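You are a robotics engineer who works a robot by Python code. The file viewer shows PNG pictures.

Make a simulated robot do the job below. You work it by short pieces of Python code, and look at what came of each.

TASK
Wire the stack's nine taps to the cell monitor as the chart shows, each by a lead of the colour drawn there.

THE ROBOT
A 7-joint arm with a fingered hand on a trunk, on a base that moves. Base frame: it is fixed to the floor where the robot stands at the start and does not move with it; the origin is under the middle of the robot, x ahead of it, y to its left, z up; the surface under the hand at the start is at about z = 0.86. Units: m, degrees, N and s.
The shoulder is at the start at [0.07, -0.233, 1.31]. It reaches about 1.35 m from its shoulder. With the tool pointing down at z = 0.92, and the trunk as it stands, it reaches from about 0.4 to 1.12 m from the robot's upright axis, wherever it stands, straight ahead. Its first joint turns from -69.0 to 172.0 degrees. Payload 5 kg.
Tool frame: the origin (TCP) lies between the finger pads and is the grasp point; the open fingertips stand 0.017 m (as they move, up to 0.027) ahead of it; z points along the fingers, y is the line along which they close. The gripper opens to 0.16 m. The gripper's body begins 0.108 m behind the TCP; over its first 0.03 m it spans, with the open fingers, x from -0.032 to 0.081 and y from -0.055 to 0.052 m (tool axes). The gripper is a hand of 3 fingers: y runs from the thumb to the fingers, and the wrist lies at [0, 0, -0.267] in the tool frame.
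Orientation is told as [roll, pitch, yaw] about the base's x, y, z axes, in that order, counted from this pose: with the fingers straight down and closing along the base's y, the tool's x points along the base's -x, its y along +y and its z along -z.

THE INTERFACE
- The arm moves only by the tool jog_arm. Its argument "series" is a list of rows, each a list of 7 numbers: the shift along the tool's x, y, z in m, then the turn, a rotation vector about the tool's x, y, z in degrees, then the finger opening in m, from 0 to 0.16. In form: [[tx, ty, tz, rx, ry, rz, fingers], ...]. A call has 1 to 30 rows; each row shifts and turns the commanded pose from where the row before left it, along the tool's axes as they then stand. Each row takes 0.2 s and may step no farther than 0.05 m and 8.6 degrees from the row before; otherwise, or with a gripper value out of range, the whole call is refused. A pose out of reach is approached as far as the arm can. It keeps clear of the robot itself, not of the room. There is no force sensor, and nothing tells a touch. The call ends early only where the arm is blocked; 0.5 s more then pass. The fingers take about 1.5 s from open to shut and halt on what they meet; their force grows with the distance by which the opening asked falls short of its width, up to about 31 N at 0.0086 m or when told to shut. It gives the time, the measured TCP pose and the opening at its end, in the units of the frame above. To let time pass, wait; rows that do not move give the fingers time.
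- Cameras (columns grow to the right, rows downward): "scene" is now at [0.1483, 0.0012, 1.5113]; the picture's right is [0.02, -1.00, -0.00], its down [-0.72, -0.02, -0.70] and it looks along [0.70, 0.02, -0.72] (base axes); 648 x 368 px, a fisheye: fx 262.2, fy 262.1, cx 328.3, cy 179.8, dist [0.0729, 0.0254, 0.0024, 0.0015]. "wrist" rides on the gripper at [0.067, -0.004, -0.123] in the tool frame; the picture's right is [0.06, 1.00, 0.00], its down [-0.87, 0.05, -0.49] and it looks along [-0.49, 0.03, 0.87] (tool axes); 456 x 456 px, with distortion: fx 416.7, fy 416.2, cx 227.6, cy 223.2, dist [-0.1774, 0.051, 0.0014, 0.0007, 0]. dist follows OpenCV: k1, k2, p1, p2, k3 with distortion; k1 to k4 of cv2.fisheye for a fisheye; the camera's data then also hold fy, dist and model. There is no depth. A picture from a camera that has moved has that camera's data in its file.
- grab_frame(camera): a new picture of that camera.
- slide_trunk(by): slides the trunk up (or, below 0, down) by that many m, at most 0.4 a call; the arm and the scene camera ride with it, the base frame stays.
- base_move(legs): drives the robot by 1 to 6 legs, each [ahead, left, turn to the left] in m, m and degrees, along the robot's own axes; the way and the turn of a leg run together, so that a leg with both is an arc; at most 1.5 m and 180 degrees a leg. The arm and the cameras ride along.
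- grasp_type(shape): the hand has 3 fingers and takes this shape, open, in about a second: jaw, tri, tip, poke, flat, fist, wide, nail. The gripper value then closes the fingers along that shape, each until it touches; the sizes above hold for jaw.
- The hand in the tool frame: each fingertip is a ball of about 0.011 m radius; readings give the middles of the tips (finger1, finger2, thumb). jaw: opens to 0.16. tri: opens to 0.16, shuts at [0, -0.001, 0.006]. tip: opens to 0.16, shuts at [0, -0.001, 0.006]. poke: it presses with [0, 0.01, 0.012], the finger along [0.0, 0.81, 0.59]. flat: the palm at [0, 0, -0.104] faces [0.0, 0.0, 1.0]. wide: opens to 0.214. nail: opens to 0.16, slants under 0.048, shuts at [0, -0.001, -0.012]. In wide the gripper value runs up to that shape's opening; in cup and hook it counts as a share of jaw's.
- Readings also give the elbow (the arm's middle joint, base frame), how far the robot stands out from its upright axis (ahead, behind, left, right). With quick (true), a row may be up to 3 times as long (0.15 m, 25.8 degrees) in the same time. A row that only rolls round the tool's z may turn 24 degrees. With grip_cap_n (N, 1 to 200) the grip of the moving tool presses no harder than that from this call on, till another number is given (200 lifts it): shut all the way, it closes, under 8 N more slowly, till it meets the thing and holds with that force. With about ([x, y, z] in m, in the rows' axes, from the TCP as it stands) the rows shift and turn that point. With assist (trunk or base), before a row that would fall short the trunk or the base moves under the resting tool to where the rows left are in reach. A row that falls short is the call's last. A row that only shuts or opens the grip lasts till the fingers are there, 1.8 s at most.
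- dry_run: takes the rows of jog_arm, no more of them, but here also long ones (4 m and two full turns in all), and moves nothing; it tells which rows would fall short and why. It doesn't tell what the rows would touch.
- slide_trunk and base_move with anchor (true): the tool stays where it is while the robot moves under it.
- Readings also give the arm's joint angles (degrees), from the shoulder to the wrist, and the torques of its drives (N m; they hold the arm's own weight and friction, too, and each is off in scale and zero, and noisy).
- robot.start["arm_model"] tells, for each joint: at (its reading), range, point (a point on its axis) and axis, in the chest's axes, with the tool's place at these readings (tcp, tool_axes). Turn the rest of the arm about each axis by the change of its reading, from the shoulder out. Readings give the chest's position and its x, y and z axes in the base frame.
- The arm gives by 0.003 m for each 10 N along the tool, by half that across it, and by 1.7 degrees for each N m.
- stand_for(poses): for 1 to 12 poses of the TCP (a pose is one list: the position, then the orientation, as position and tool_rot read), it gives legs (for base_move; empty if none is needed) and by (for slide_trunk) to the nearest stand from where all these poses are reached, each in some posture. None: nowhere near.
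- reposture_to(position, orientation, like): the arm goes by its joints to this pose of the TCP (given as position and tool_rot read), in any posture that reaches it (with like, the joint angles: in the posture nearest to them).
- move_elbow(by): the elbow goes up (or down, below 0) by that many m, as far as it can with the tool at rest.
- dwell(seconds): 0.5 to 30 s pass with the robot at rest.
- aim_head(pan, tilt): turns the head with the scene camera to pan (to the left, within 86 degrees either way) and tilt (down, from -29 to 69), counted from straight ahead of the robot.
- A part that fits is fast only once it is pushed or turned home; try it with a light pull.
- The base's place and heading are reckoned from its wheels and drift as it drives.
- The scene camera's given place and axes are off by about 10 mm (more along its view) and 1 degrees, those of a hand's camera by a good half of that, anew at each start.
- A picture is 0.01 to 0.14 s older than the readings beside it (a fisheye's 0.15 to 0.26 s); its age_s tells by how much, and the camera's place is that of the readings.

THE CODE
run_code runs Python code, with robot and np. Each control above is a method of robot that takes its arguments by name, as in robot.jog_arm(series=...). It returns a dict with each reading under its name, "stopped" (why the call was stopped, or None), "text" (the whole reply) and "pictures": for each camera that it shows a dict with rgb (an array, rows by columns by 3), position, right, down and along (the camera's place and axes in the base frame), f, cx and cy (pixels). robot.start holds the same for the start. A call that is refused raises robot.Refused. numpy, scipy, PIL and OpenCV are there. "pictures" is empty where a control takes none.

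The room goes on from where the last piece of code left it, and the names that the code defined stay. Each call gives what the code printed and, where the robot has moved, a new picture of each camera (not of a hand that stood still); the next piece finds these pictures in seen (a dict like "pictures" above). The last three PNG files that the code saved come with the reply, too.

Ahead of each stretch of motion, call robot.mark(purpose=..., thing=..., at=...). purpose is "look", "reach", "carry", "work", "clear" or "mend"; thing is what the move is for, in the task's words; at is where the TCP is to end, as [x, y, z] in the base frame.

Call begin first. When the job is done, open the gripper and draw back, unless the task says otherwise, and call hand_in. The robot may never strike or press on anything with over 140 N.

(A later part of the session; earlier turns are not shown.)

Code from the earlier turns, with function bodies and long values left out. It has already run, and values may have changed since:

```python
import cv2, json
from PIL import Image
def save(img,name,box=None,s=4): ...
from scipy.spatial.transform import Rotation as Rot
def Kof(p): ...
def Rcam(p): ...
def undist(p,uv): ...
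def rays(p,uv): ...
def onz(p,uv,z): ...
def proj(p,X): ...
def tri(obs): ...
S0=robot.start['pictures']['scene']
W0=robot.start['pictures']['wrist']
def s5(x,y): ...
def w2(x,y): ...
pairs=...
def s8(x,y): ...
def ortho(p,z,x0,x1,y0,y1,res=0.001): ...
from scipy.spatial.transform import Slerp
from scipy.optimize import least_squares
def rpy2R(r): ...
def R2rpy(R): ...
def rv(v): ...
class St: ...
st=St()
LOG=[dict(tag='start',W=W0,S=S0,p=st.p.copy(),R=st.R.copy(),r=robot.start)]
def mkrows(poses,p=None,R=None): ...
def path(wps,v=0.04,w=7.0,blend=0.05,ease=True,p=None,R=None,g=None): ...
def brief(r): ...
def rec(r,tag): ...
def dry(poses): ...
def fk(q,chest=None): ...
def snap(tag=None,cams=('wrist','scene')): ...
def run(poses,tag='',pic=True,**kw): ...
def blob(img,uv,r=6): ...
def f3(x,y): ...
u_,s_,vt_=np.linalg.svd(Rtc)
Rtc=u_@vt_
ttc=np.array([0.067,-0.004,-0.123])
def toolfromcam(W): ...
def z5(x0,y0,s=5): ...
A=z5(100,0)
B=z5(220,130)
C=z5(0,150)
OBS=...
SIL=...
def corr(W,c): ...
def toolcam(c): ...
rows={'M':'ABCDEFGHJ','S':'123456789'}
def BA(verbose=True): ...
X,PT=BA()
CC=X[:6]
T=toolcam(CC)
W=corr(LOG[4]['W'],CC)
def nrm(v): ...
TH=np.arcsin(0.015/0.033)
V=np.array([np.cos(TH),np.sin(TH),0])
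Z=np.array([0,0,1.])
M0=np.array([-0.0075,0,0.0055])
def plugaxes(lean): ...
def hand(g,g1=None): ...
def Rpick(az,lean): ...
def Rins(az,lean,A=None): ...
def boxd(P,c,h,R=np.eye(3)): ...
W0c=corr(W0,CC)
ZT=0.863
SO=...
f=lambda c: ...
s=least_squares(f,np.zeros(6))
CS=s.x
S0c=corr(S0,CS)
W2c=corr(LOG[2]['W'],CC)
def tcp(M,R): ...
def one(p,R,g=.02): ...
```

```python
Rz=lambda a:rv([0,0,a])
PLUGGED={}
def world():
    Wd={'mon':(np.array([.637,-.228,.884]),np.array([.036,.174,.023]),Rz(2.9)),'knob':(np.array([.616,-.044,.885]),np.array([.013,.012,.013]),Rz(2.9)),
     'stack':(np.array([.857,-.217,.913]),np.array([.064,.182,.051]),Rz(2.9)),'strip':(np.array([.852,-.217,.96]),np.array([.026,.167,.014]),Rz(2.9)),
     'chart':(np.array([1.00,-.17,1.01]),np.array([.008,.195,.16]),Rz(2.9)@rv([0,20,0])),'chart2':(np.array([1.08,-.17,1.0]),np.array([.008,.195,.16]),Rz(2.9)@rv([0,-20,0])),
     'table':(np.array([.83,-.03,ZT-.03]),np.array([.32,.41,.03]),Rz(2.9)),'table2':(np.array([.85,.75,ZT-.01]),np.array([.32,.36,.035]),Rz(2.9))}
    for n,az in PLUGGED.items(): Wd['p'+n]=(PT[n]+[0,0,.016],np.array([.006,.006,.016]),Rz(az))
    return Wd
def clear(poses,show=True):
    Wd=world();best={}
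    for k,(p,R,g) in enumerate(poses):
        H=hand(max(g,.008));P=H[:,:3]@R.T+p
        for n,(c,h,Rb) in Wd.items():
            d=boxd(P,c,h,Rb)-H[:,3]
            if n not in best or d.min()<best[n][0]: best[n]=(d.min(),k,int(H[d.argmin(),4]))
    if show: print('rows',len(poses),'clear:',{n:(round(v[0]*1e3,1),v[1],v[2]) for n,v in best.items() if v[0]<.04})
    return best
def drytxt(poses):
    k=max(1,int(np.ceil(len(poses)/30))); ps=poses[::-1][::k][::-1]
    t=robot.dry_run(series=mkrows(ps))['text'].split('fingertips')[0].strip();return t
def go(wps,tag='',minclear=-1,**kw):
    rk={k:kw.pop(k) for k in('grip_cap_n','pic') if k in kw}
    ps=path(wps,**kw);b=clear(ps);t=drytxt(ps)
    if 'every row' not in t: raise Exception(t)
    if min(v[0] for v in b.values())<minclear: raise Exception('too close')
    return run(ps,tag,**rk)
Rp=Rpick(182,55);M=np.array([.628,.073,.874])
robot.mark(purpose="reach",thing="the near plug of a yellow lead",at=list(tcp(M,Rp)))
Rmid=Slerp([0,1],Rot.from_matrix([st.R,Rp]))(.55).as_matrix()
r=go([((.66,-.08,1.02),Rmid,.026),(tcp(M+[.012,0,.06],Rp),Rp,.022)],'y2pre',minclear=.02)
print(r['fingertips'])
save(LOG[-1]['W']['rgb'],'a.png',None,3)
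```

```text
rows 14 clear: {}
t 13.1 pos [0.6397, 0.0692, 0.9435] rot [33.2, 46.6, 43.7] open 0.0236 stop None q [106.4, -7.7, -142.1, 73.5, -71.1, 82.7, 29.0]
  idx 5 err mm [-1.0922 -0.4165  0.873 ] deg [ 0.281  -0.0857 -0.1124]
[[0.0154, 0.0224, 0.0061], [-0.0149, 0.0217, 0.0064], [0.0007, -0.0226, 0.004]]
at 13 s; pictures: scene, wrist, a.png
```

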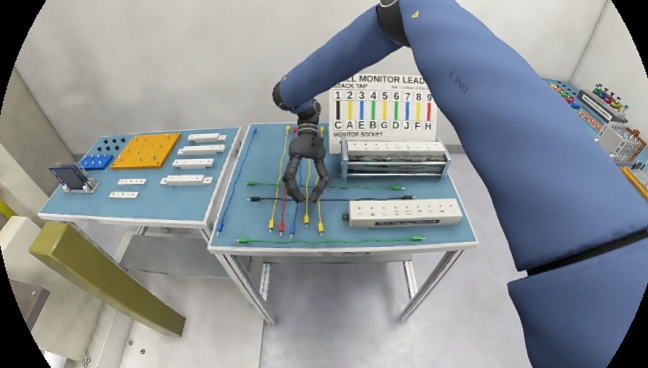

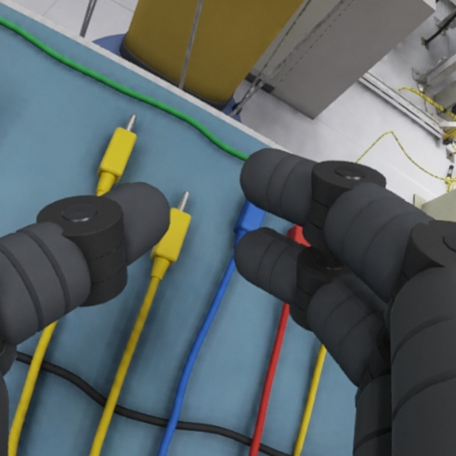

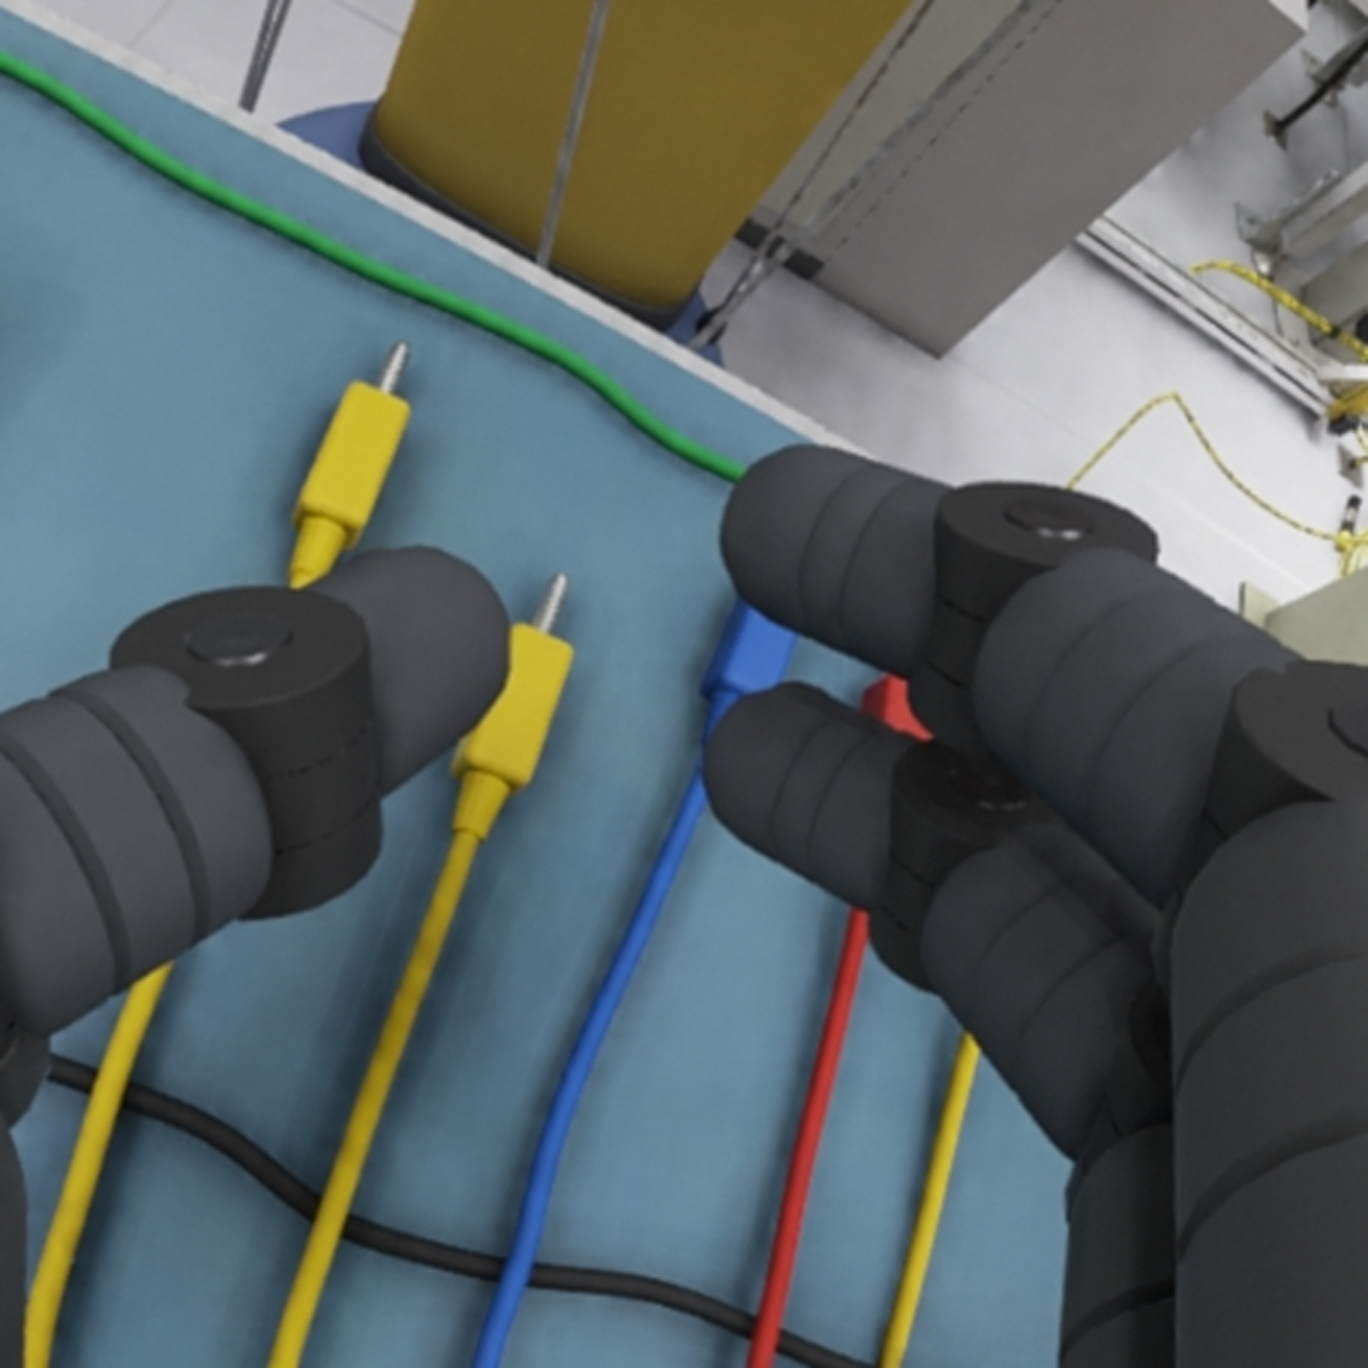

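```python
from scipy.ndimage import map_coordinates,gaussian_filter
from scipy.spatial import ConvexHull
PL=dict(L=.028,w=.012,h=.012,pin=.015,boot=.009,rb=.0036,rb2=.0025,rp=.0018)
def plugparts(D=None):
    D=D or PL;L,w,h=D['L'],D['w'],D['h'];e=.001
    body=[]
    for sx in(-1,1):
        for sy in(-1,1):
            for sz in(-1,1):
                c=np.array([sx*(L/2-e),sy*(w/2-e),sz*(h/2-e)])
                for d in([1,0,0],[0,1,0],[0,0,1],[1,1,0],[1,0,1],[0,1,1],[1,1,1]): body.append(c+e*nrm(np.array(d)*[sx,sy,sz]))
    t=np.linspace(0,2*np.pi,12,endpoint=False);ring=lambda x,r:np.c_[np.full(12,x),r*np.cos(t),r*np.sin(t)]
    pin=np.r_[ring(L/2,D['rp']),ring(L/2+D['pin']-.004,D['rp']),ring(L/2+D['pin']-.0007,D['rp']*.55),[[L/2+D['pin'],0,0]]]
    boot=np.r_[ring(-L/2,D['rb']),ring(-L/2-D['boot'],D['rb2'])]
    return np.array(body),pin,boot
def overlay(W,items,name,box=None,s=5,pts=(),gain=1):
    img=W['rgb'];x0,y0,x1,y1=box or (0,0,img.shape[1],img.shape[0]);x0=max(x0,0);y0=max(y0,0)
    im=cv2.resize(np.clip(img[y0:y1,x0:x1].astype(float)*gain,0,255).astype(np.uint8),None,fx=s,fy=s,interpolation=cv2.INTER_CUBIC)
    m=lambda uv:((np.array(uv)-[x0,y0]+.5)*s-.5)
    for c,R in items:
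        for part in plugparts():
            uv=m(proj(W,part@R.T+c));h=uv[ConvexHull(uv).vertices]
            cv2.polylines(im,[np.round(h*16).astype(np.int32)],True,(255,0,255),1,cv2.LINE_AA,4)
    for P in pts:
        u=m(proj(W,P)[0]);cv2.drawMarker(im,tuple(int(round(a)) for a in u),(0,255,255),cv2.MARKER_CROSS,14,1)
    if name: Image.fromarray(im).save(name)
    return im
def colmap(img,col):
    a=img.astype(float)+8;R,G,B_=a[...,0],a[...,1],a[...,2];s=R+G+B_
    if col=='yellow': m=(np.minimum(R,G)-B_)/s*4
    elif col=='red': m=(R-np.maximum(G,B_))/s*3.5
    elif col=='green': m=(G-np.maximum(R,B_))/s*6
    elif col=='blue': m=((B_-G)/s-.07)*8
    else: m=(1-(np.abs(B_-R)/s*10))*np.clip((140-s/3)/40,0,1)
    return np.clip(m,0,1)
def fingermask(L,W,pad=.0008):
    """mask of the fingers in a wrist picture, from the tip readings"""
    T=toolcam(CC);mask=np.zeros((456,456),np.uint8);ft=np.array(L['r']['fingertips'])
    for k,(dj,dm) in enumerate((([0,.0205,-.019],[0,.029,-.056]),([0,.0205,-.019],[0,.029,-.056]),([0,-.015,-.022],[0,-.027,-.06]))):
        a=ft[k];b=a+dj;c=a+dm
        for P,r in [(a+(b-a)*t,.0106+.0008*t) for t in np.linspace(0,1,6)]+[(b+(c-b)*t,.0125) for t in np.linspace(0,1,6)]+[(b+[x,0,0],.0115) for x in(-.005,.005)]:
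            v=P-T['position'];e1=nrm(np.cross(v,[0,1,0]));e2=nrm(np.cross(v,e1));t=np.linspace(0,6.283,24)
            uv=proj(T,P+(r+pad)*(np.outer(np.cos(t),e1)+np.outer(np.sin(t),e2)))
            cv2.fillConvexPoly(mask,np.round(np.clip(uv,-300,800)).astype(np.int32),1)
    return mask>0
def edgepts(W,cm,occ,c,R,rng,D=None):
    """silhouette samples of body and boot: returns local 3d points, normals, found image points"""
    body,pin,boot=plugparts(D);out=[]
    uvs=[proj(W,p@R.T+c) for p in(body,boot)];hl=[ConvexHull(u).vertices for u in uvs]
    for k,part in enumerate((body,boot)):
        uv=uvs[k];h=hl[k];other=uvs[1-k][hl[1-k]].astype(np.float32)
        for i,j in zip(h,np.roll(h,-1)):
            d=uv[j]-uv[i];n=np.linalg.norm(d)
            if n<3: continue
            if k==1 and abs(part[i][0]-part[j][0])<.002: continue
            nn=np.array([d[1],-d[0]])/n
            for t in (np.arange(int(n/2))+.5)/int(n/2):
                q=uv[i]+d*t
                if cv2.pointPolygonTest(other,(float(q[0]),float(q[1])),True)>-1.5: continue
                ss=np.arange(-rng-2,rng+2.01,.25);Q=q+ss[:,None]*nn
                if Q.min()<1 or Q.max()>454: continue
                if occ is not None and occ[int(round(q[1]+2*nn[1])),int(round(q[0]+2*nn[0]))]|occ[int(round(q[1])),int(round(q[0]))]: continue
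                pr=map_coordinates(cm,[Q[:,1],Q[:,0]],order=1);gr=-(pr[8:]-pr[:-8]);s2=ss[4:-4]
                a=np.argmax(gr*np.exp(-(s2/(rng*1.5))**2))
                if gr[a]<.3: continue
                lo,hi=max(a-5,0),min(a+6,len(gr));w=np.clip(gr[lo:hi]-.5*gr[a],0,None);s0=(w*s2[lo:hi]).sum()/w.sum()
                out.append((k,i,j,t,nn,q+s0*nn))
    return out
def fitplug(views,col,posef,x0,prior=None,rngs=(8,5,3,2,2),Df=None):
    """views: list of (W,occ); posef(x)->(c,R)"""
    cms=[colmap(W['rgb'],col) for W,_ in views];x=np.array(x0,float)
    for rng in rngs:
        E=[edgepts(W,cm,occ,*posef(x),rng,Df(x) if Df else None) for (W,occ),cm in zip(views,cms)]
        def res(x):
            c,R=posef(x);body,pin,boot=plugparts(Df(x) if Df else None);o=[]
            for (W,_),e in zip(views,E):
                if not e: continue
                P=np.array([(body,boot)[k][i]*(1-t)+(body,boot)[k][j]*t for k,i,j,t,_,_ in e]);uv=proj(W,P@R.T+c)
                o+=list(((uv-np.array([a[5] for a in e]))*np.array([a[4] for a in e])).sum(1)*np.array([1 if a[0]==0 else .5 for a in e])/.7)
            return np.r_[o,prior(x) if prior else []]
        s=least_squares(res,x,loss='soft_l1',x_scale='jac');x=s.x
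    return x,[len(e) for e in E],float(np.sqrt(np.mean(s.fun**2))*.7)
def cam(i): return corr(LOG[i]['W'],CC)
def roi(W,c,h=70): u=proj(W,c)[0].astype(int);return (max(u[0]-h,0),max(u[1]-h,0),u[0]+h,u[1]+h)
vs=[(cam(0),None),(cam(5),fingermask(LOG[5],None))]
pf=lambda x:(x[:3],Rz(x[3]))
c0=onz(cam(5),(171.5,235),.869)[0];print(c0)
print(tri([(cam(0),w2(32,88)),(cam(5),(171.5,235))]))
x,n,e=fitplug(vs,'yellow',pf,[*tri([(cam(0),w2(32,88)),(cam(5),(171.5,235))])[0],182]);print(x,n,e)
overlay(cam(5),[pf(x)],'a.png',roi(cam(5),x[:3]),7)
# sizes from the free-lying plug next to it
Df=lambda x:dict(PL,L=x[3],w=x[4],h=x[4])
c1=onz(cam(5),(117,153),x[2])[0]
x2,n,e=fitplug([vs[1]],'yellow',lambda y:(np.array([y[0],y[1],x[2]]),Rz(y[2])),[c1[0],c1[1],182,.028,.012],Df=Df);print(x2,n,e)
overlay(cam(5),[(np.array([x2[0],x2[1],x[2]]),Rz(x2[2]))],'b.png',roi(cam(5),c1),7)
im=LOG[5]['W']['rgb'].copy();mk=fingermask(LOG[5],None);im[cv2.morphologyEx(mk.astype(np.uint8),cv2.MORPH_GRADIENT,np.ones((2,2)))>0]=[255,0,0];save(im,'c.png',None,2)
```

```text
[0.6167 0.0726 0.869 ]
(array([0.616 , 0.0723, 0.8688]), [array([0.6, 0.5]), array([-0.3, -1.3])])
[  0.6173   0.0722   0.8683 184.7111] [42, 54] 0.8173167844862026
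[  0.5903   0.0284 187.1162   0.0268   0.012 ] [67] 0.3720569359754443
at 13 s; pictures: a.png, b.png, c.png
```

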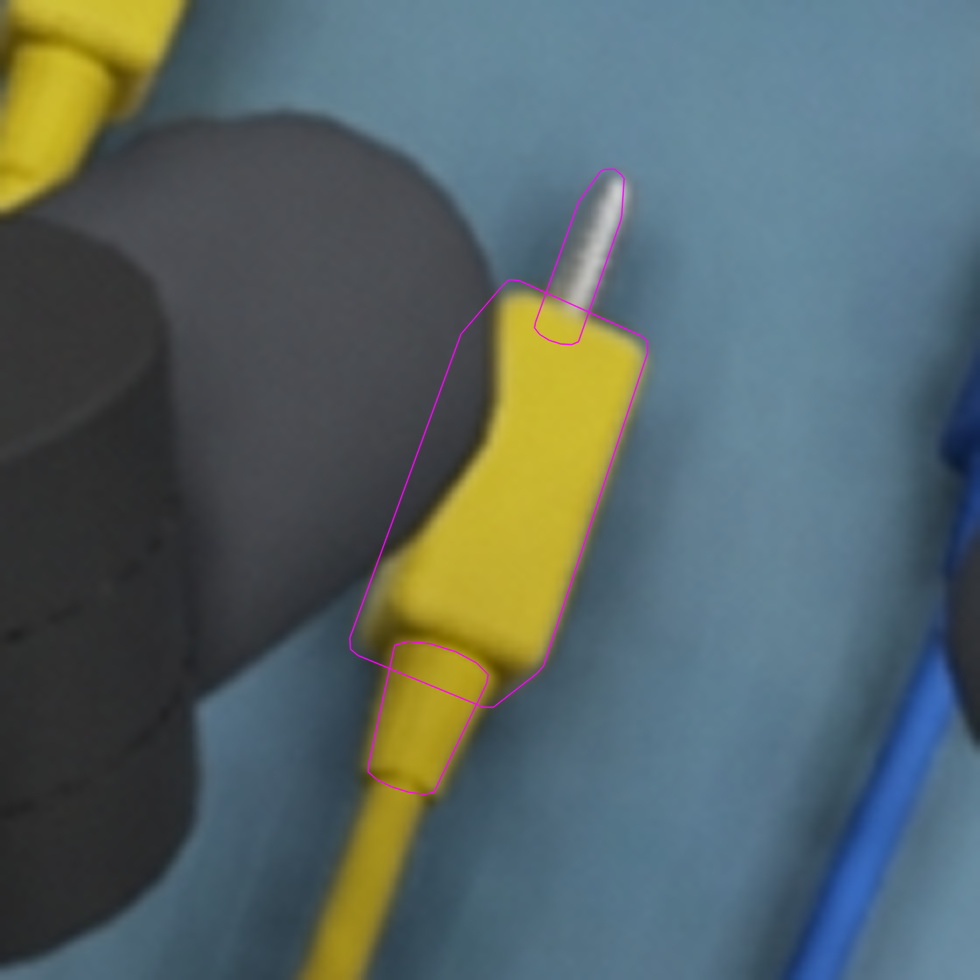

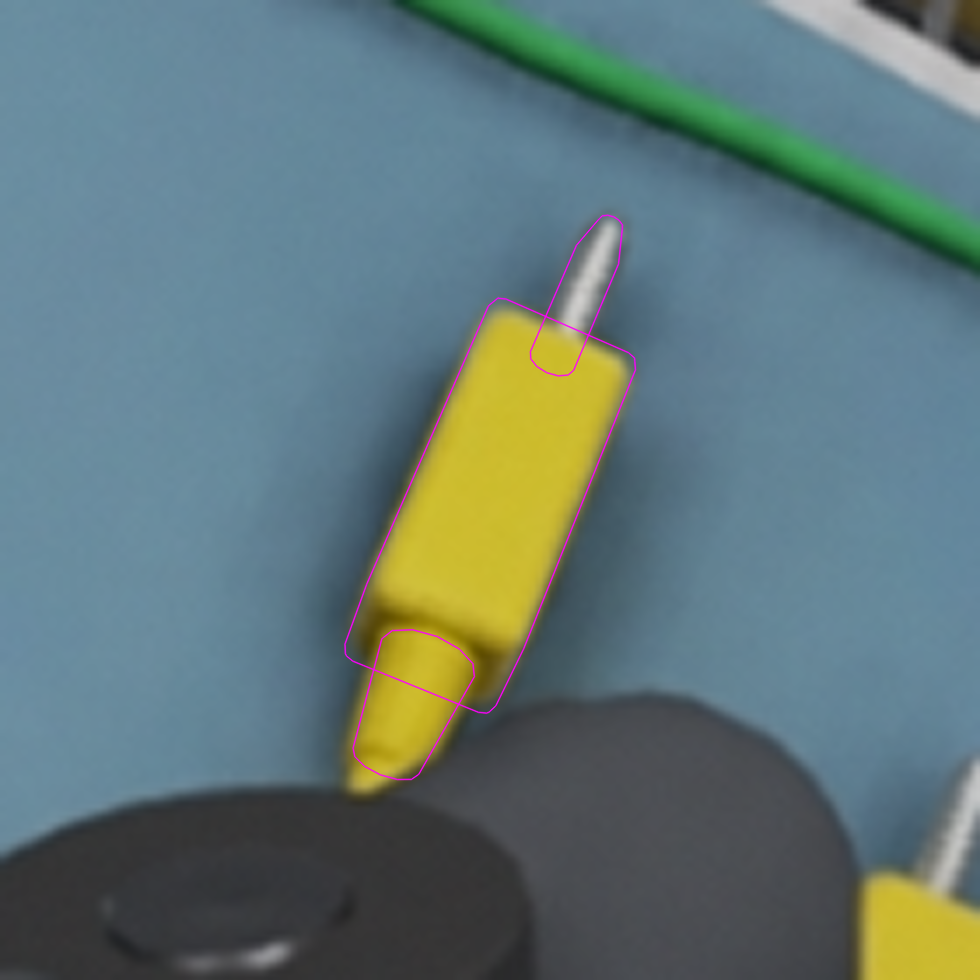

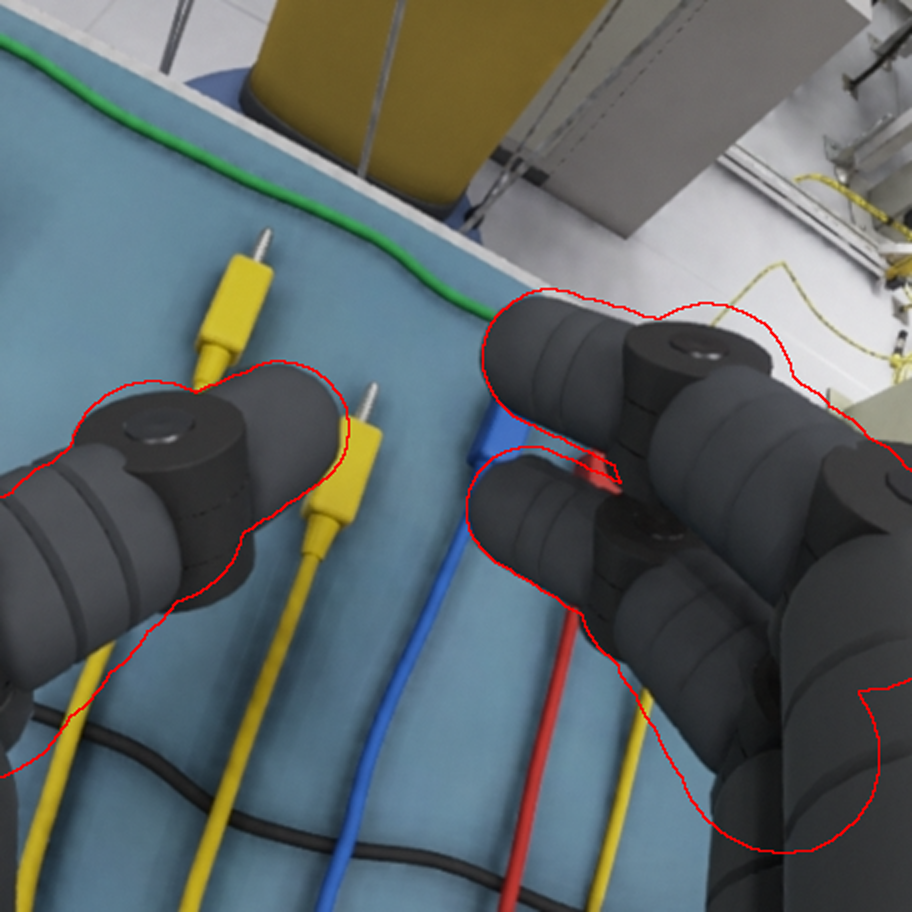

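```python
PL.update(L=.0262,pin=.016,w=.0118,h=.0118)
U=nrm([-0.015,0.0294,0.0019]);Z=nrm(np.array([0,0,1.])-U*U[2]);V=np.cross(U,Z);print(U,V,Z)
M0=np.array([-0.0074,0,0.0053])
ZT=.8624;ZP=ZT+.0059
def dirv(az): return np.array([np.cos(np.radians(az)),np.sin(np.radians(az)),0])
def pinchpt(c,az,back=.0092): return np.array([c[0],c[1],ZT+.0105])-back*dirv(az)
Rp=Rpick(185,55);M=pinchpt([.6170,.0723],185)
r=go([(tcp(M+[0,0,.014],Rp),Rp,.017)],'y2low',v=.025)
print(r['fingertips'])
i=len(LOG)-1
x,n,e=fitplug([(cam(i),fingermask(LOG[i],None,.0015))],'yellow',lambda y:(np.array([y[0],y[1],ZP]),Rz(y[2])),[.617,.0723,185]);print(x,n,e)
overlay(cam(i),[(np.array([x[0],x[1],ZP]),Rz(x[2]))],'a.png',roi(cam(i),[x[0],x[1],ZP],110),5)
```

```text
[-0.4537  0.8893  0.0575] [0.8908 0.4545 0.    ] [ 0.0261 -0.0512  0.9983]
rows 3 clear: {'table': (np.float64(11.2), 2, 3)}
t 14.2 pos [0.6266, 0.0703, 0.8956] rot [34.6, 45.7, 45.0] open 0.017 stop None q [101.7, -5.3, -138.5, 73.6, -70.5, 77.0, 30.9]
  idx 6 err mm [-0.2779  0.8119  0.3764] deg [-0.278  -0.1632 -0.1237]
[[0.0143, 0.0186, 0.0066], [-0.0152, 0.0189, 0.0071], [-0.0005, -0.0205, 0.0056]]
[  0.6152   0.072  184.4877] [70] 0.6972872862830088
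at 14 s; pictures: scene, wrist, a.png
```

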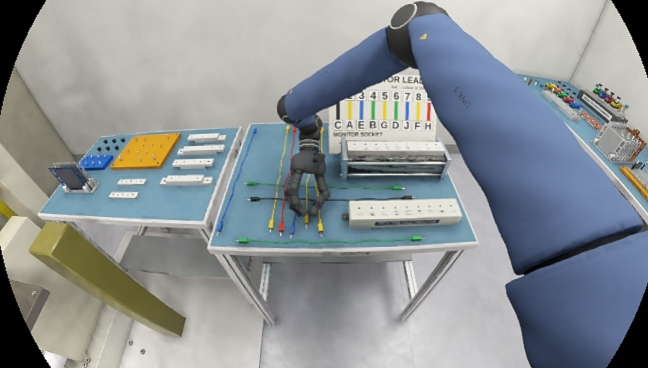

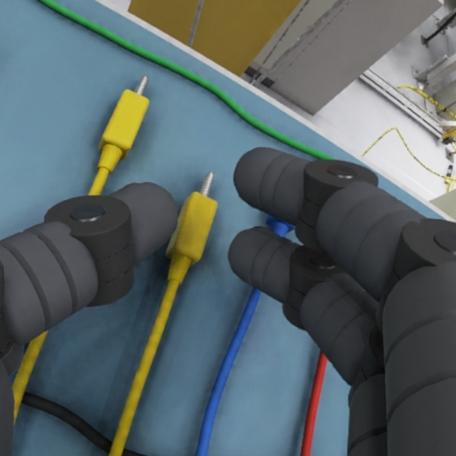

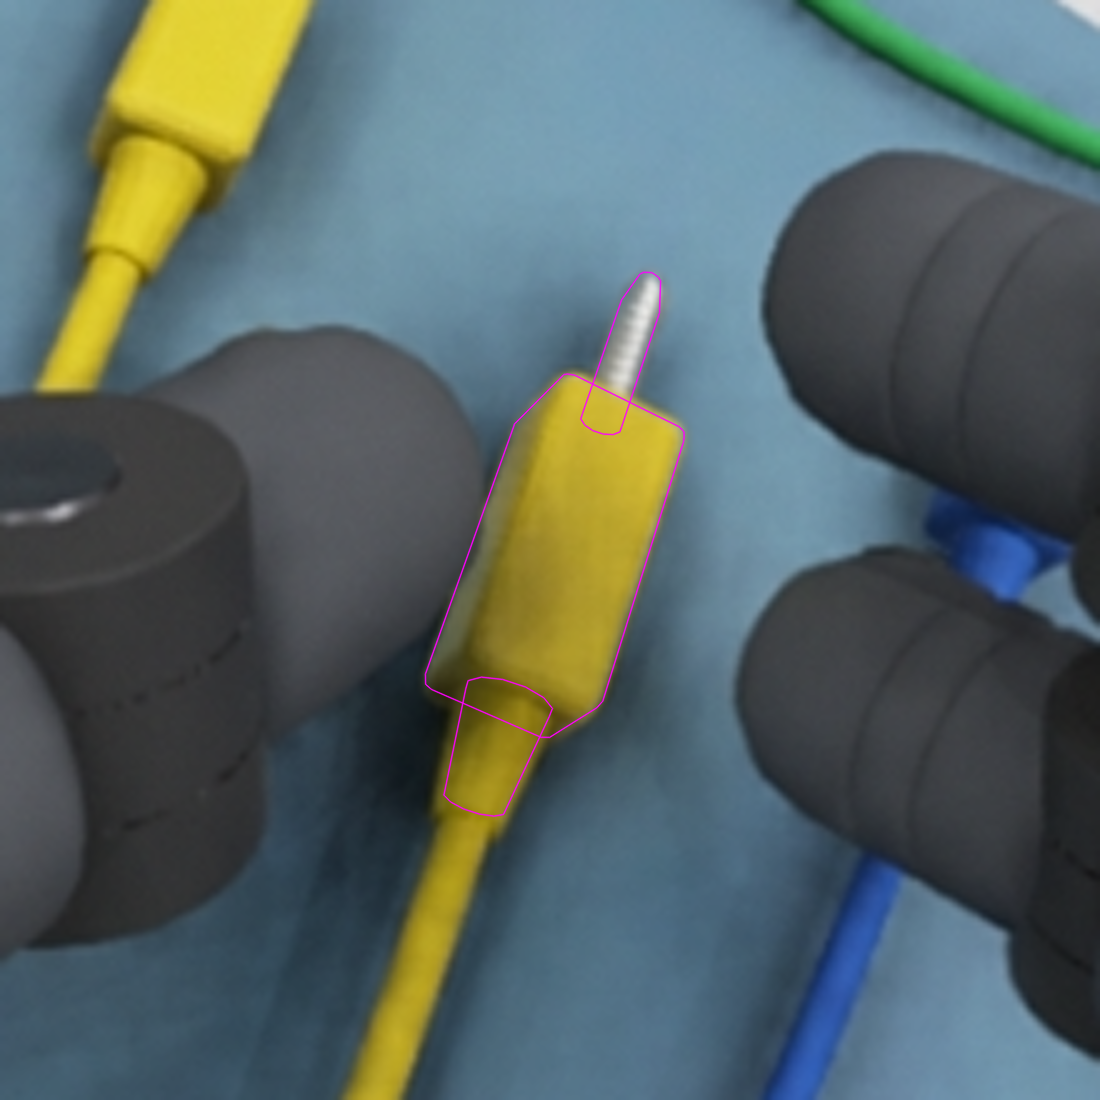

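```python
PL.update(rb=.0043,rb2=.003,boot=.0098)
def tipuv(W,P,dirP,r=4):
    return None
for nm,c,az in(('y2',[.616,.072],184.5),('y3',[.590,.028],187)):
    for ids in([5],[6],[5,6],[0,5,6]):
        if nm=='y3' and 0 in ids: continue
        vs=[(cam(i),fingermask(LOG[i],None,.0015) if i else None) for i in ids]
        print(nm,ids,fitplug(vs,'yellow',pf,[c[0],c[1],ZP,az]))
for i in(5,6):
    L=LOG[i];p,R=toolfromcam(L['W']);print(i,(p-L['pc'])*1e3,(L['p']-L['pc'])*1e3,np.degrees(Rot.from_matrix(R@L['Rc'].T).as_rotvec()),L['r']['joint torques'])
```

```text
y2 [5] (array([  0.6177,   0.0721,   0.8699, 184.7032]), [49], 0.22695633795499842)
y2 [6] (array([  0.6161,   0.0716,   0.8699, 184.2164]), [71], 0.503874276201605)
y2 [5, 6] (array([  0.6155,   0.0721,   0.8681, 184.5301]), [47, 70], 0.8636267265848457)
y2 [0, 5, 6] (array([  0.6156,   0.072 ,   0.8685, 184.4854]), [40, 47, 70], 0.7791812229532366)
y3 [5] (array([  0.5916,   0.0285,   0.8708, 187.2108]), [62], 0.29486233339239276)
y3 [6] (array([  0.5891,   0.0274,   0.87  , 187.1195]), [83], 0.3128137538382885)
y3 [5, 6] (array([  0.5897,   0.0277,   0.8704, 187.2424]), [64, 84], 1.0541065309616202)
5 [-0.7827  0.2917 -1.2925] [-1.0922 -0.4165  0.873 ] [ 0.2145 -0.1996 -0.0231] [58.1, 9.89, 4.02, -9.0, -0.2, 1.07, 0.4]
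6 [-0.8868 -0.2823  1.4587] [-0.2779  0.8119  0.3764] [-0.1653 -0.0047 -0.1727] [57.69, 7.85, 4.54, -6.41, -0.08, 0.84, 0.26]
at 14 s; pictures: none, as the robot has not moved
```

```python
Rp=Rpick(184.5,55);M=pinchpt([.6170,.0719],184.5)
r=go([(tcp(M+[0,0,.001],Rp),Rp,.017)],'y2down',v=.012)
print(r['fingertips'],r['joint torques'])
i0=len(LOG)-1
r=run([(tcp(M,Rp),Rp,.010),(tcp(M,Rp),Rp,0.0),(tcp(M,Rp),Rp,0.0)],'y2close',grip_cap_n=14)
print(r['fingertips'],r['joint torques'])
i=len(LOG)-1
save(np.concatenate([LOG[i0]['W']['rgb'][100:340,90:330],LOG[i]['W']['rgb'][100:340,90:330]],1),'a.png',None,3)
```

```text
rows 3 clear: {'table': (np.float64(-1.8), 2, 3)}
t 15.2 pos [0.6268, 0.0708, 0.8847] rot [34.9, 45.8, 44.6] open 0.0166 stop None q [100.6, -5.3, -138.6, 72.6, -70.3, 76.6, 31.2]
  idx 7 err mm [-0.0529  1.798   2.4764] deg [-0.2008  0.0577 -0.2382]
[[0.0143, 0.0186, 0.0066], [-0.0152, 0.0189, 0.0071], [-0.0004, -0.019, 0.0046]] [54.41, 4.94, 4.68, -7.04, 0.72, 0.46, -0.22]
t 16.5 pos [0.6264, 0.069, 0.8823] rot [35.1, 45.7, 44.7] open 0.0054 stop None q [100.4, -5.1, -138.4, 72.6, -70.2, 76.4, 31.2]
  idx 8 err mm [-0.4529 -0.002   1.0764] deg [-0.0312  0.085  -0.2813]
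[[0.0153, 0.0066, 0.0032], [-0.0148, 0.0143, 0.0063], [0.0, -0.0109, 0.0041]] [56.69, 5.04, 4.43, -7.45, 0.04, 0.71, 0.32]
at 16 s; pictures: scene, wrist, a.png
```

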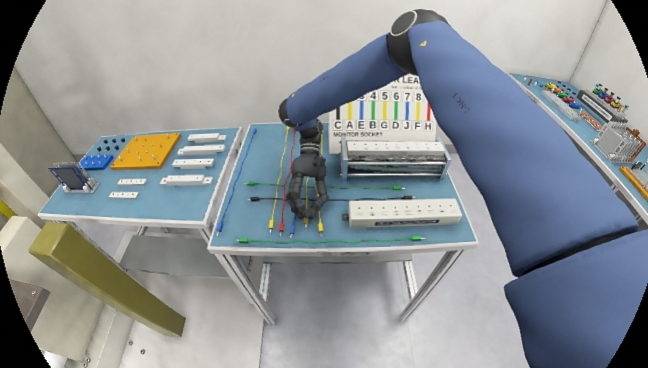

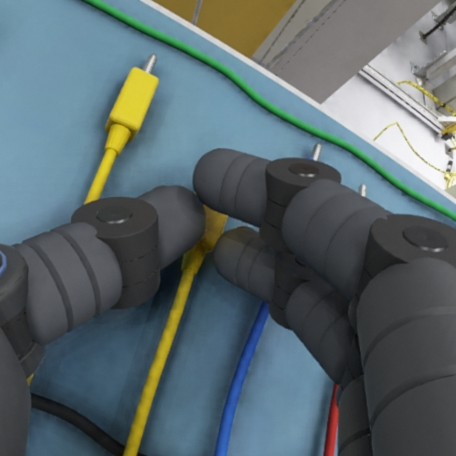

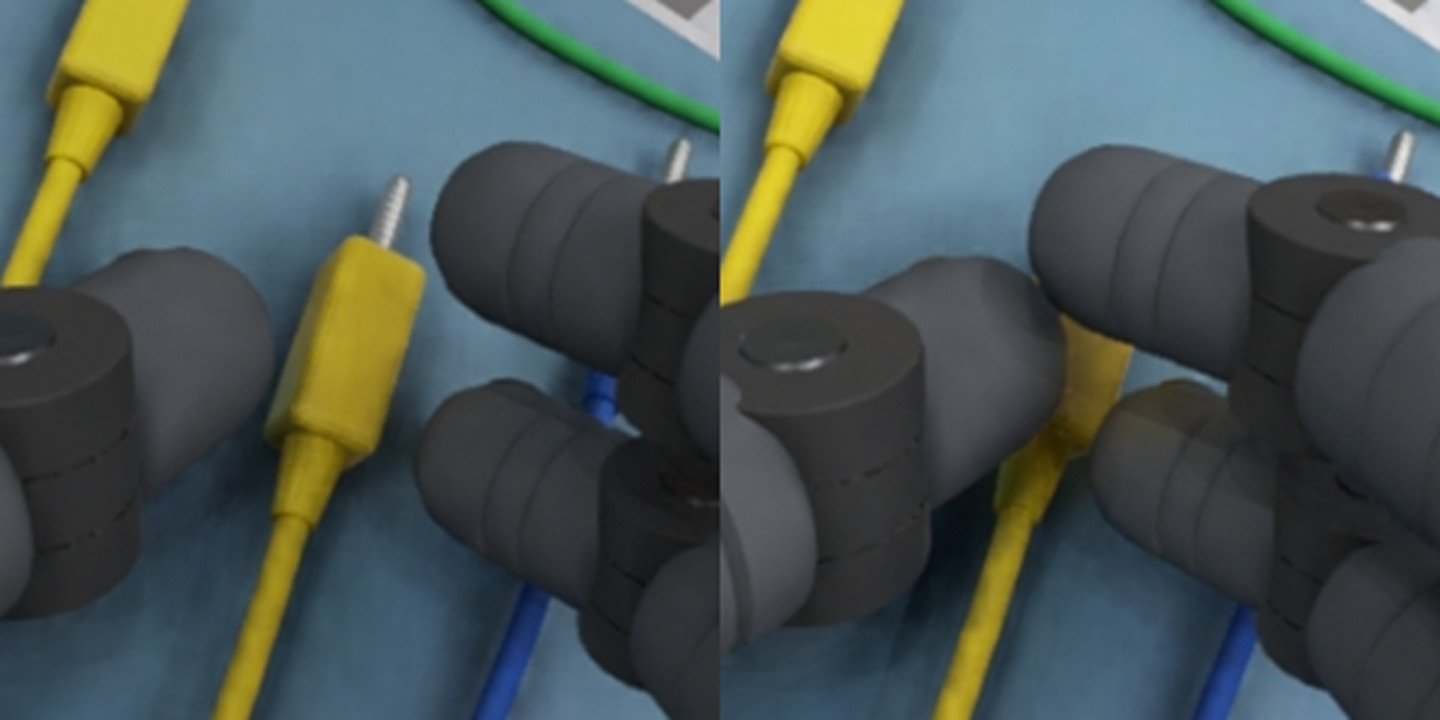

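```python
for i in(7,8):
    L=LOG[i];vs=[(cam(i),fingermask(L,None,.0015))];p,R=toolfromcam(L['W'])
    x3=fitplug(vs,'yellow',pf,[.589,.0275,ZP,187]);print(i,'y3',x3)
    if i==7: x2=fitplug(vs,'yellow',pf,[.616,.072,ZP,184.5]);print('y2',x2)
    print(' balls',np.array(L['r']['fingertips'])@R.T+p,'dev',(p-L['pc'])*1e3)
T=toolcam(CC)
im=overlay(cam(8),[pf(x2[0])],'a.png',(140,130,290,300),7,gain=1.5)
save(np.clip(LOG[8]['W']['rgb']*1.6,0,255).astype(np.uint8),'b.png',(140,130,290,300),7)
save(LOG[8]['S']['rgb'],'c.png',(270,160,350,240),12)
```

```text
7 y3 (array([  0.5886,   0.0275,   0.8689, 186.9409]), [90], 0.31755851678912705)
y2 (array([  0.6151,   0.0719,   0.8681, 183.9431]), [78], 0.4682599004357315)
 balls [[0.6087 0.0781 0.8978]
 [0.6228 0.0927 0.8764]
 [0.6282 0.0524 0.8734]] dev [-0.4106 -0.1811  1.6661]
8 y3 (array([  0.591 ,   0.0264,   0.8688, 187.0207]), [90], 0.30218427228445344)
 balls [[0.6168 0.0667 0.8939]
 [0.6271 0.0881 0.8737]
 [0.6287 0.0589 0.8754]] dev [ 2.1122 -0.5684  0.9028]
at 16 s; pictures: a.png, b.png, c.png
```

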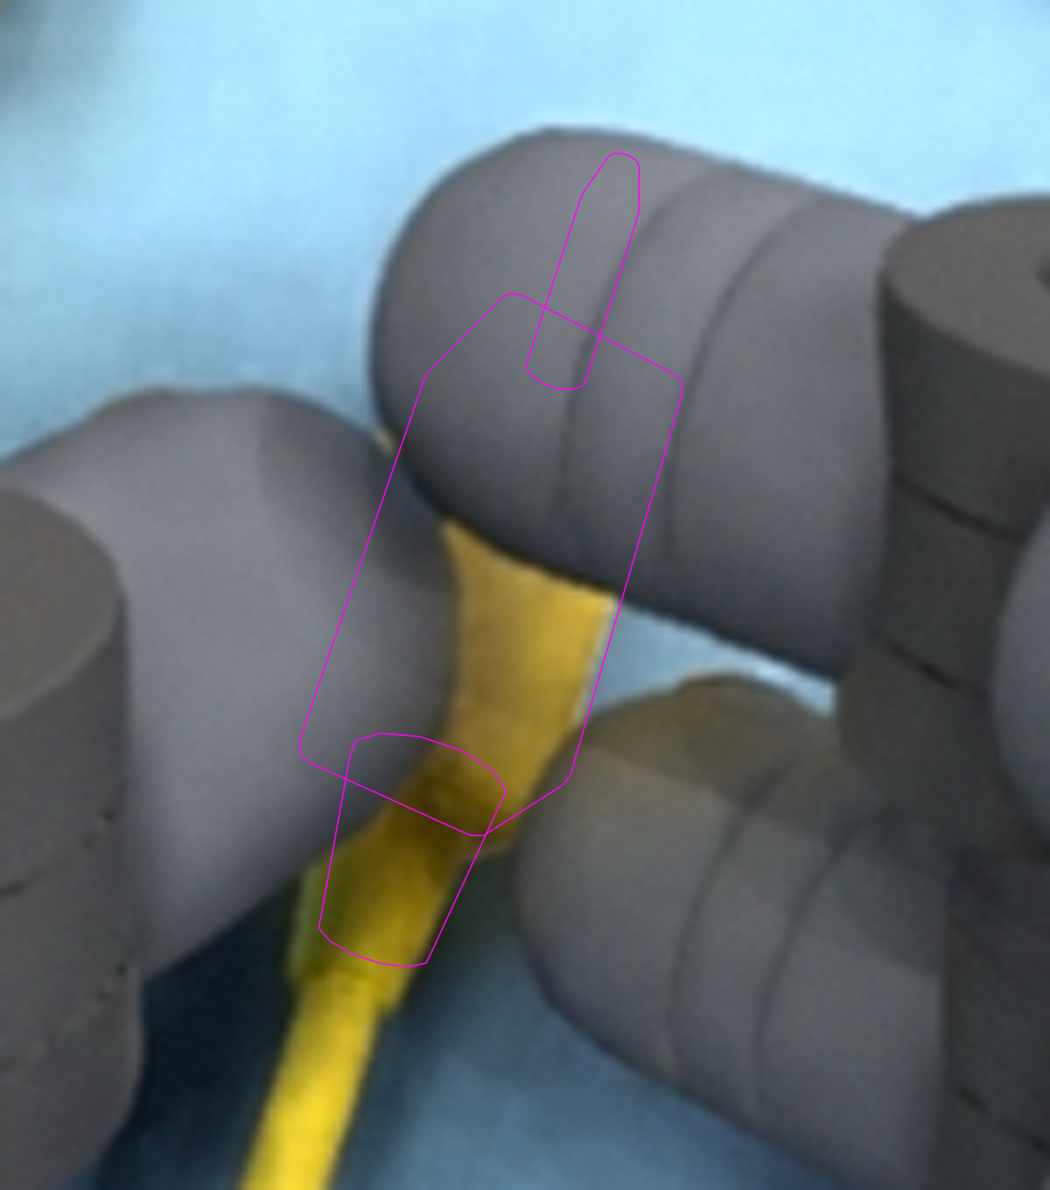

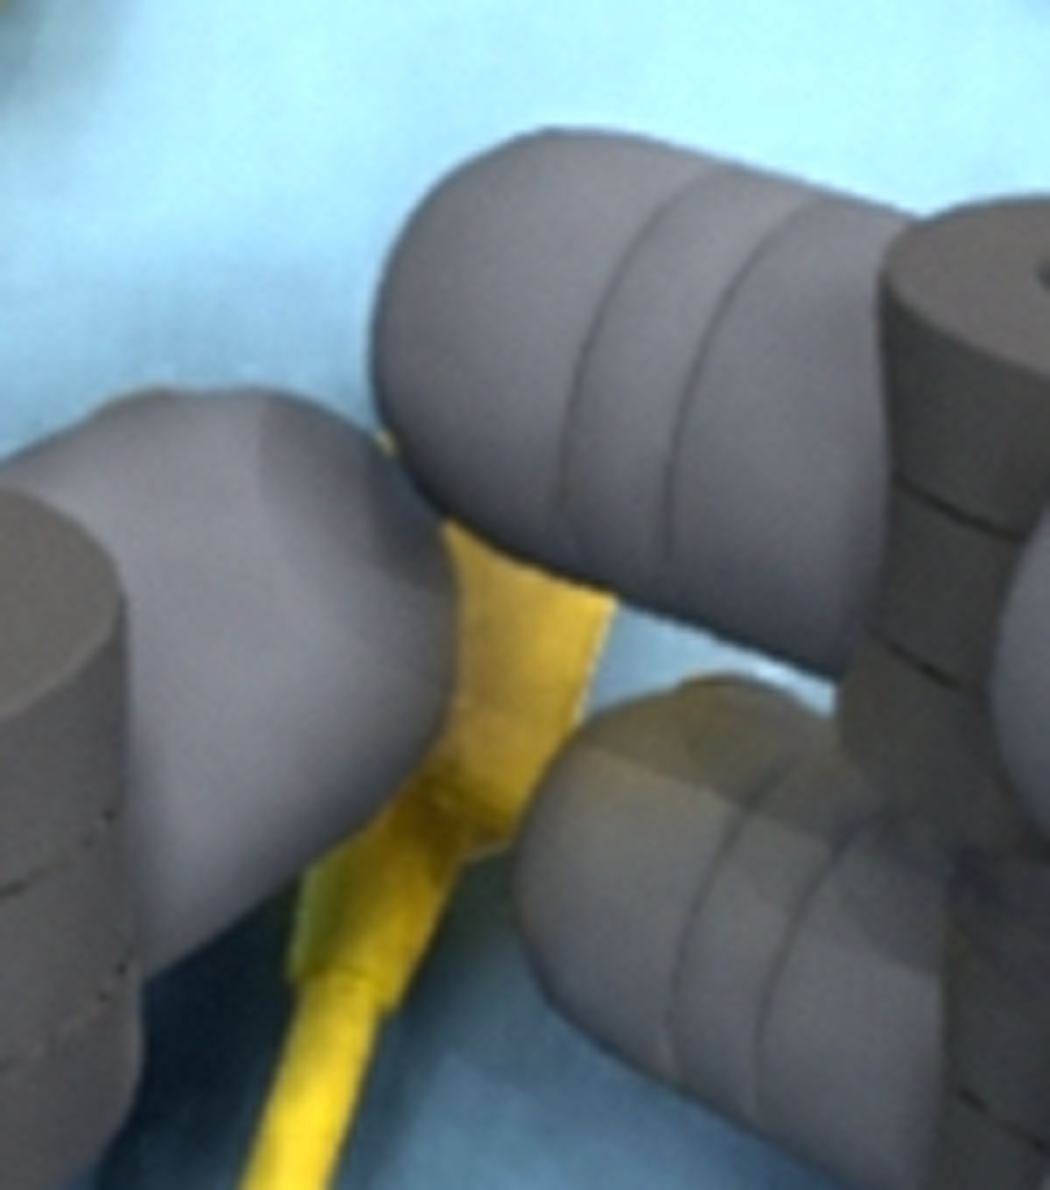

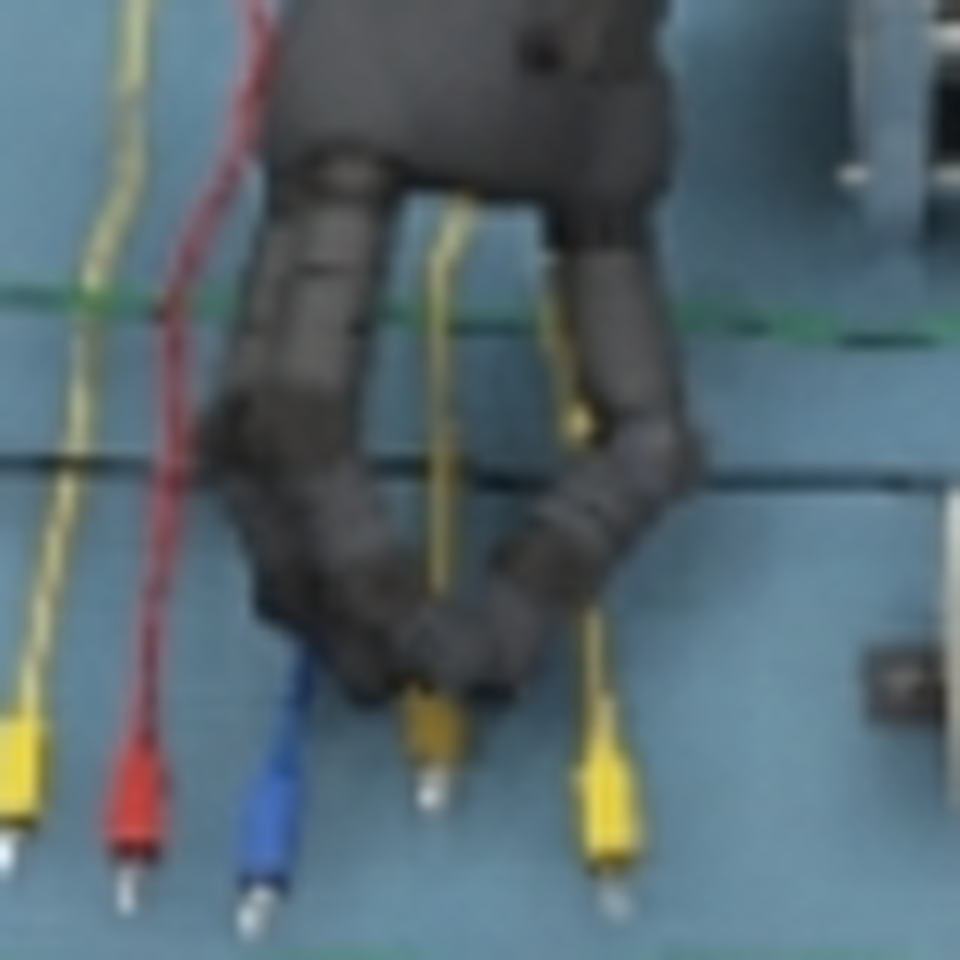

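```python
robot.mark(purpose="carry",thing="the yellow lead's near plug",at=list(PT['5']+[0,0,.03]))
p=st.p.copy()
r=run([(p,Rp,.0035),(p+[0,0,.004],Rp,.0035),(p+[0,0,.012],Rp,.0035),(p+[0,0,.02],Rp,.0035),(p+[0,0,.03],Rp,.0035)],'y2lift',grip_cap_n=30)
print(r['fingertips'])
save(np.clip(LOG[-1]['W']['rgb']*1.3,0,255).astype(np.uint8),'b.png',(130,110,300,310),6)
save(LOG[-1]['S']['rgb'],'c.png',(270,160,350,240),10)
```

```text
t 17.9 pos [0.6271, 0.0683, 0.9119] rot [34.9, 45.5, 44.6] open 0.0026 stop None q [102.8, -4.5, -137.6, 74.5, -71.1, 77.3, 31.2]
  idx 9 err mm [ 0.2471 -0.702   0.6764] deg [ 0.0103 -0.1555 -0.2384]
[[0.0147, 0.0118, 0.0075], [-0.0151, 0.0121, 0.0062], [-0.0002, -0.0148, 0.0051]]
at 18 s; pictures: scene, wrist, b.png, c.png
```

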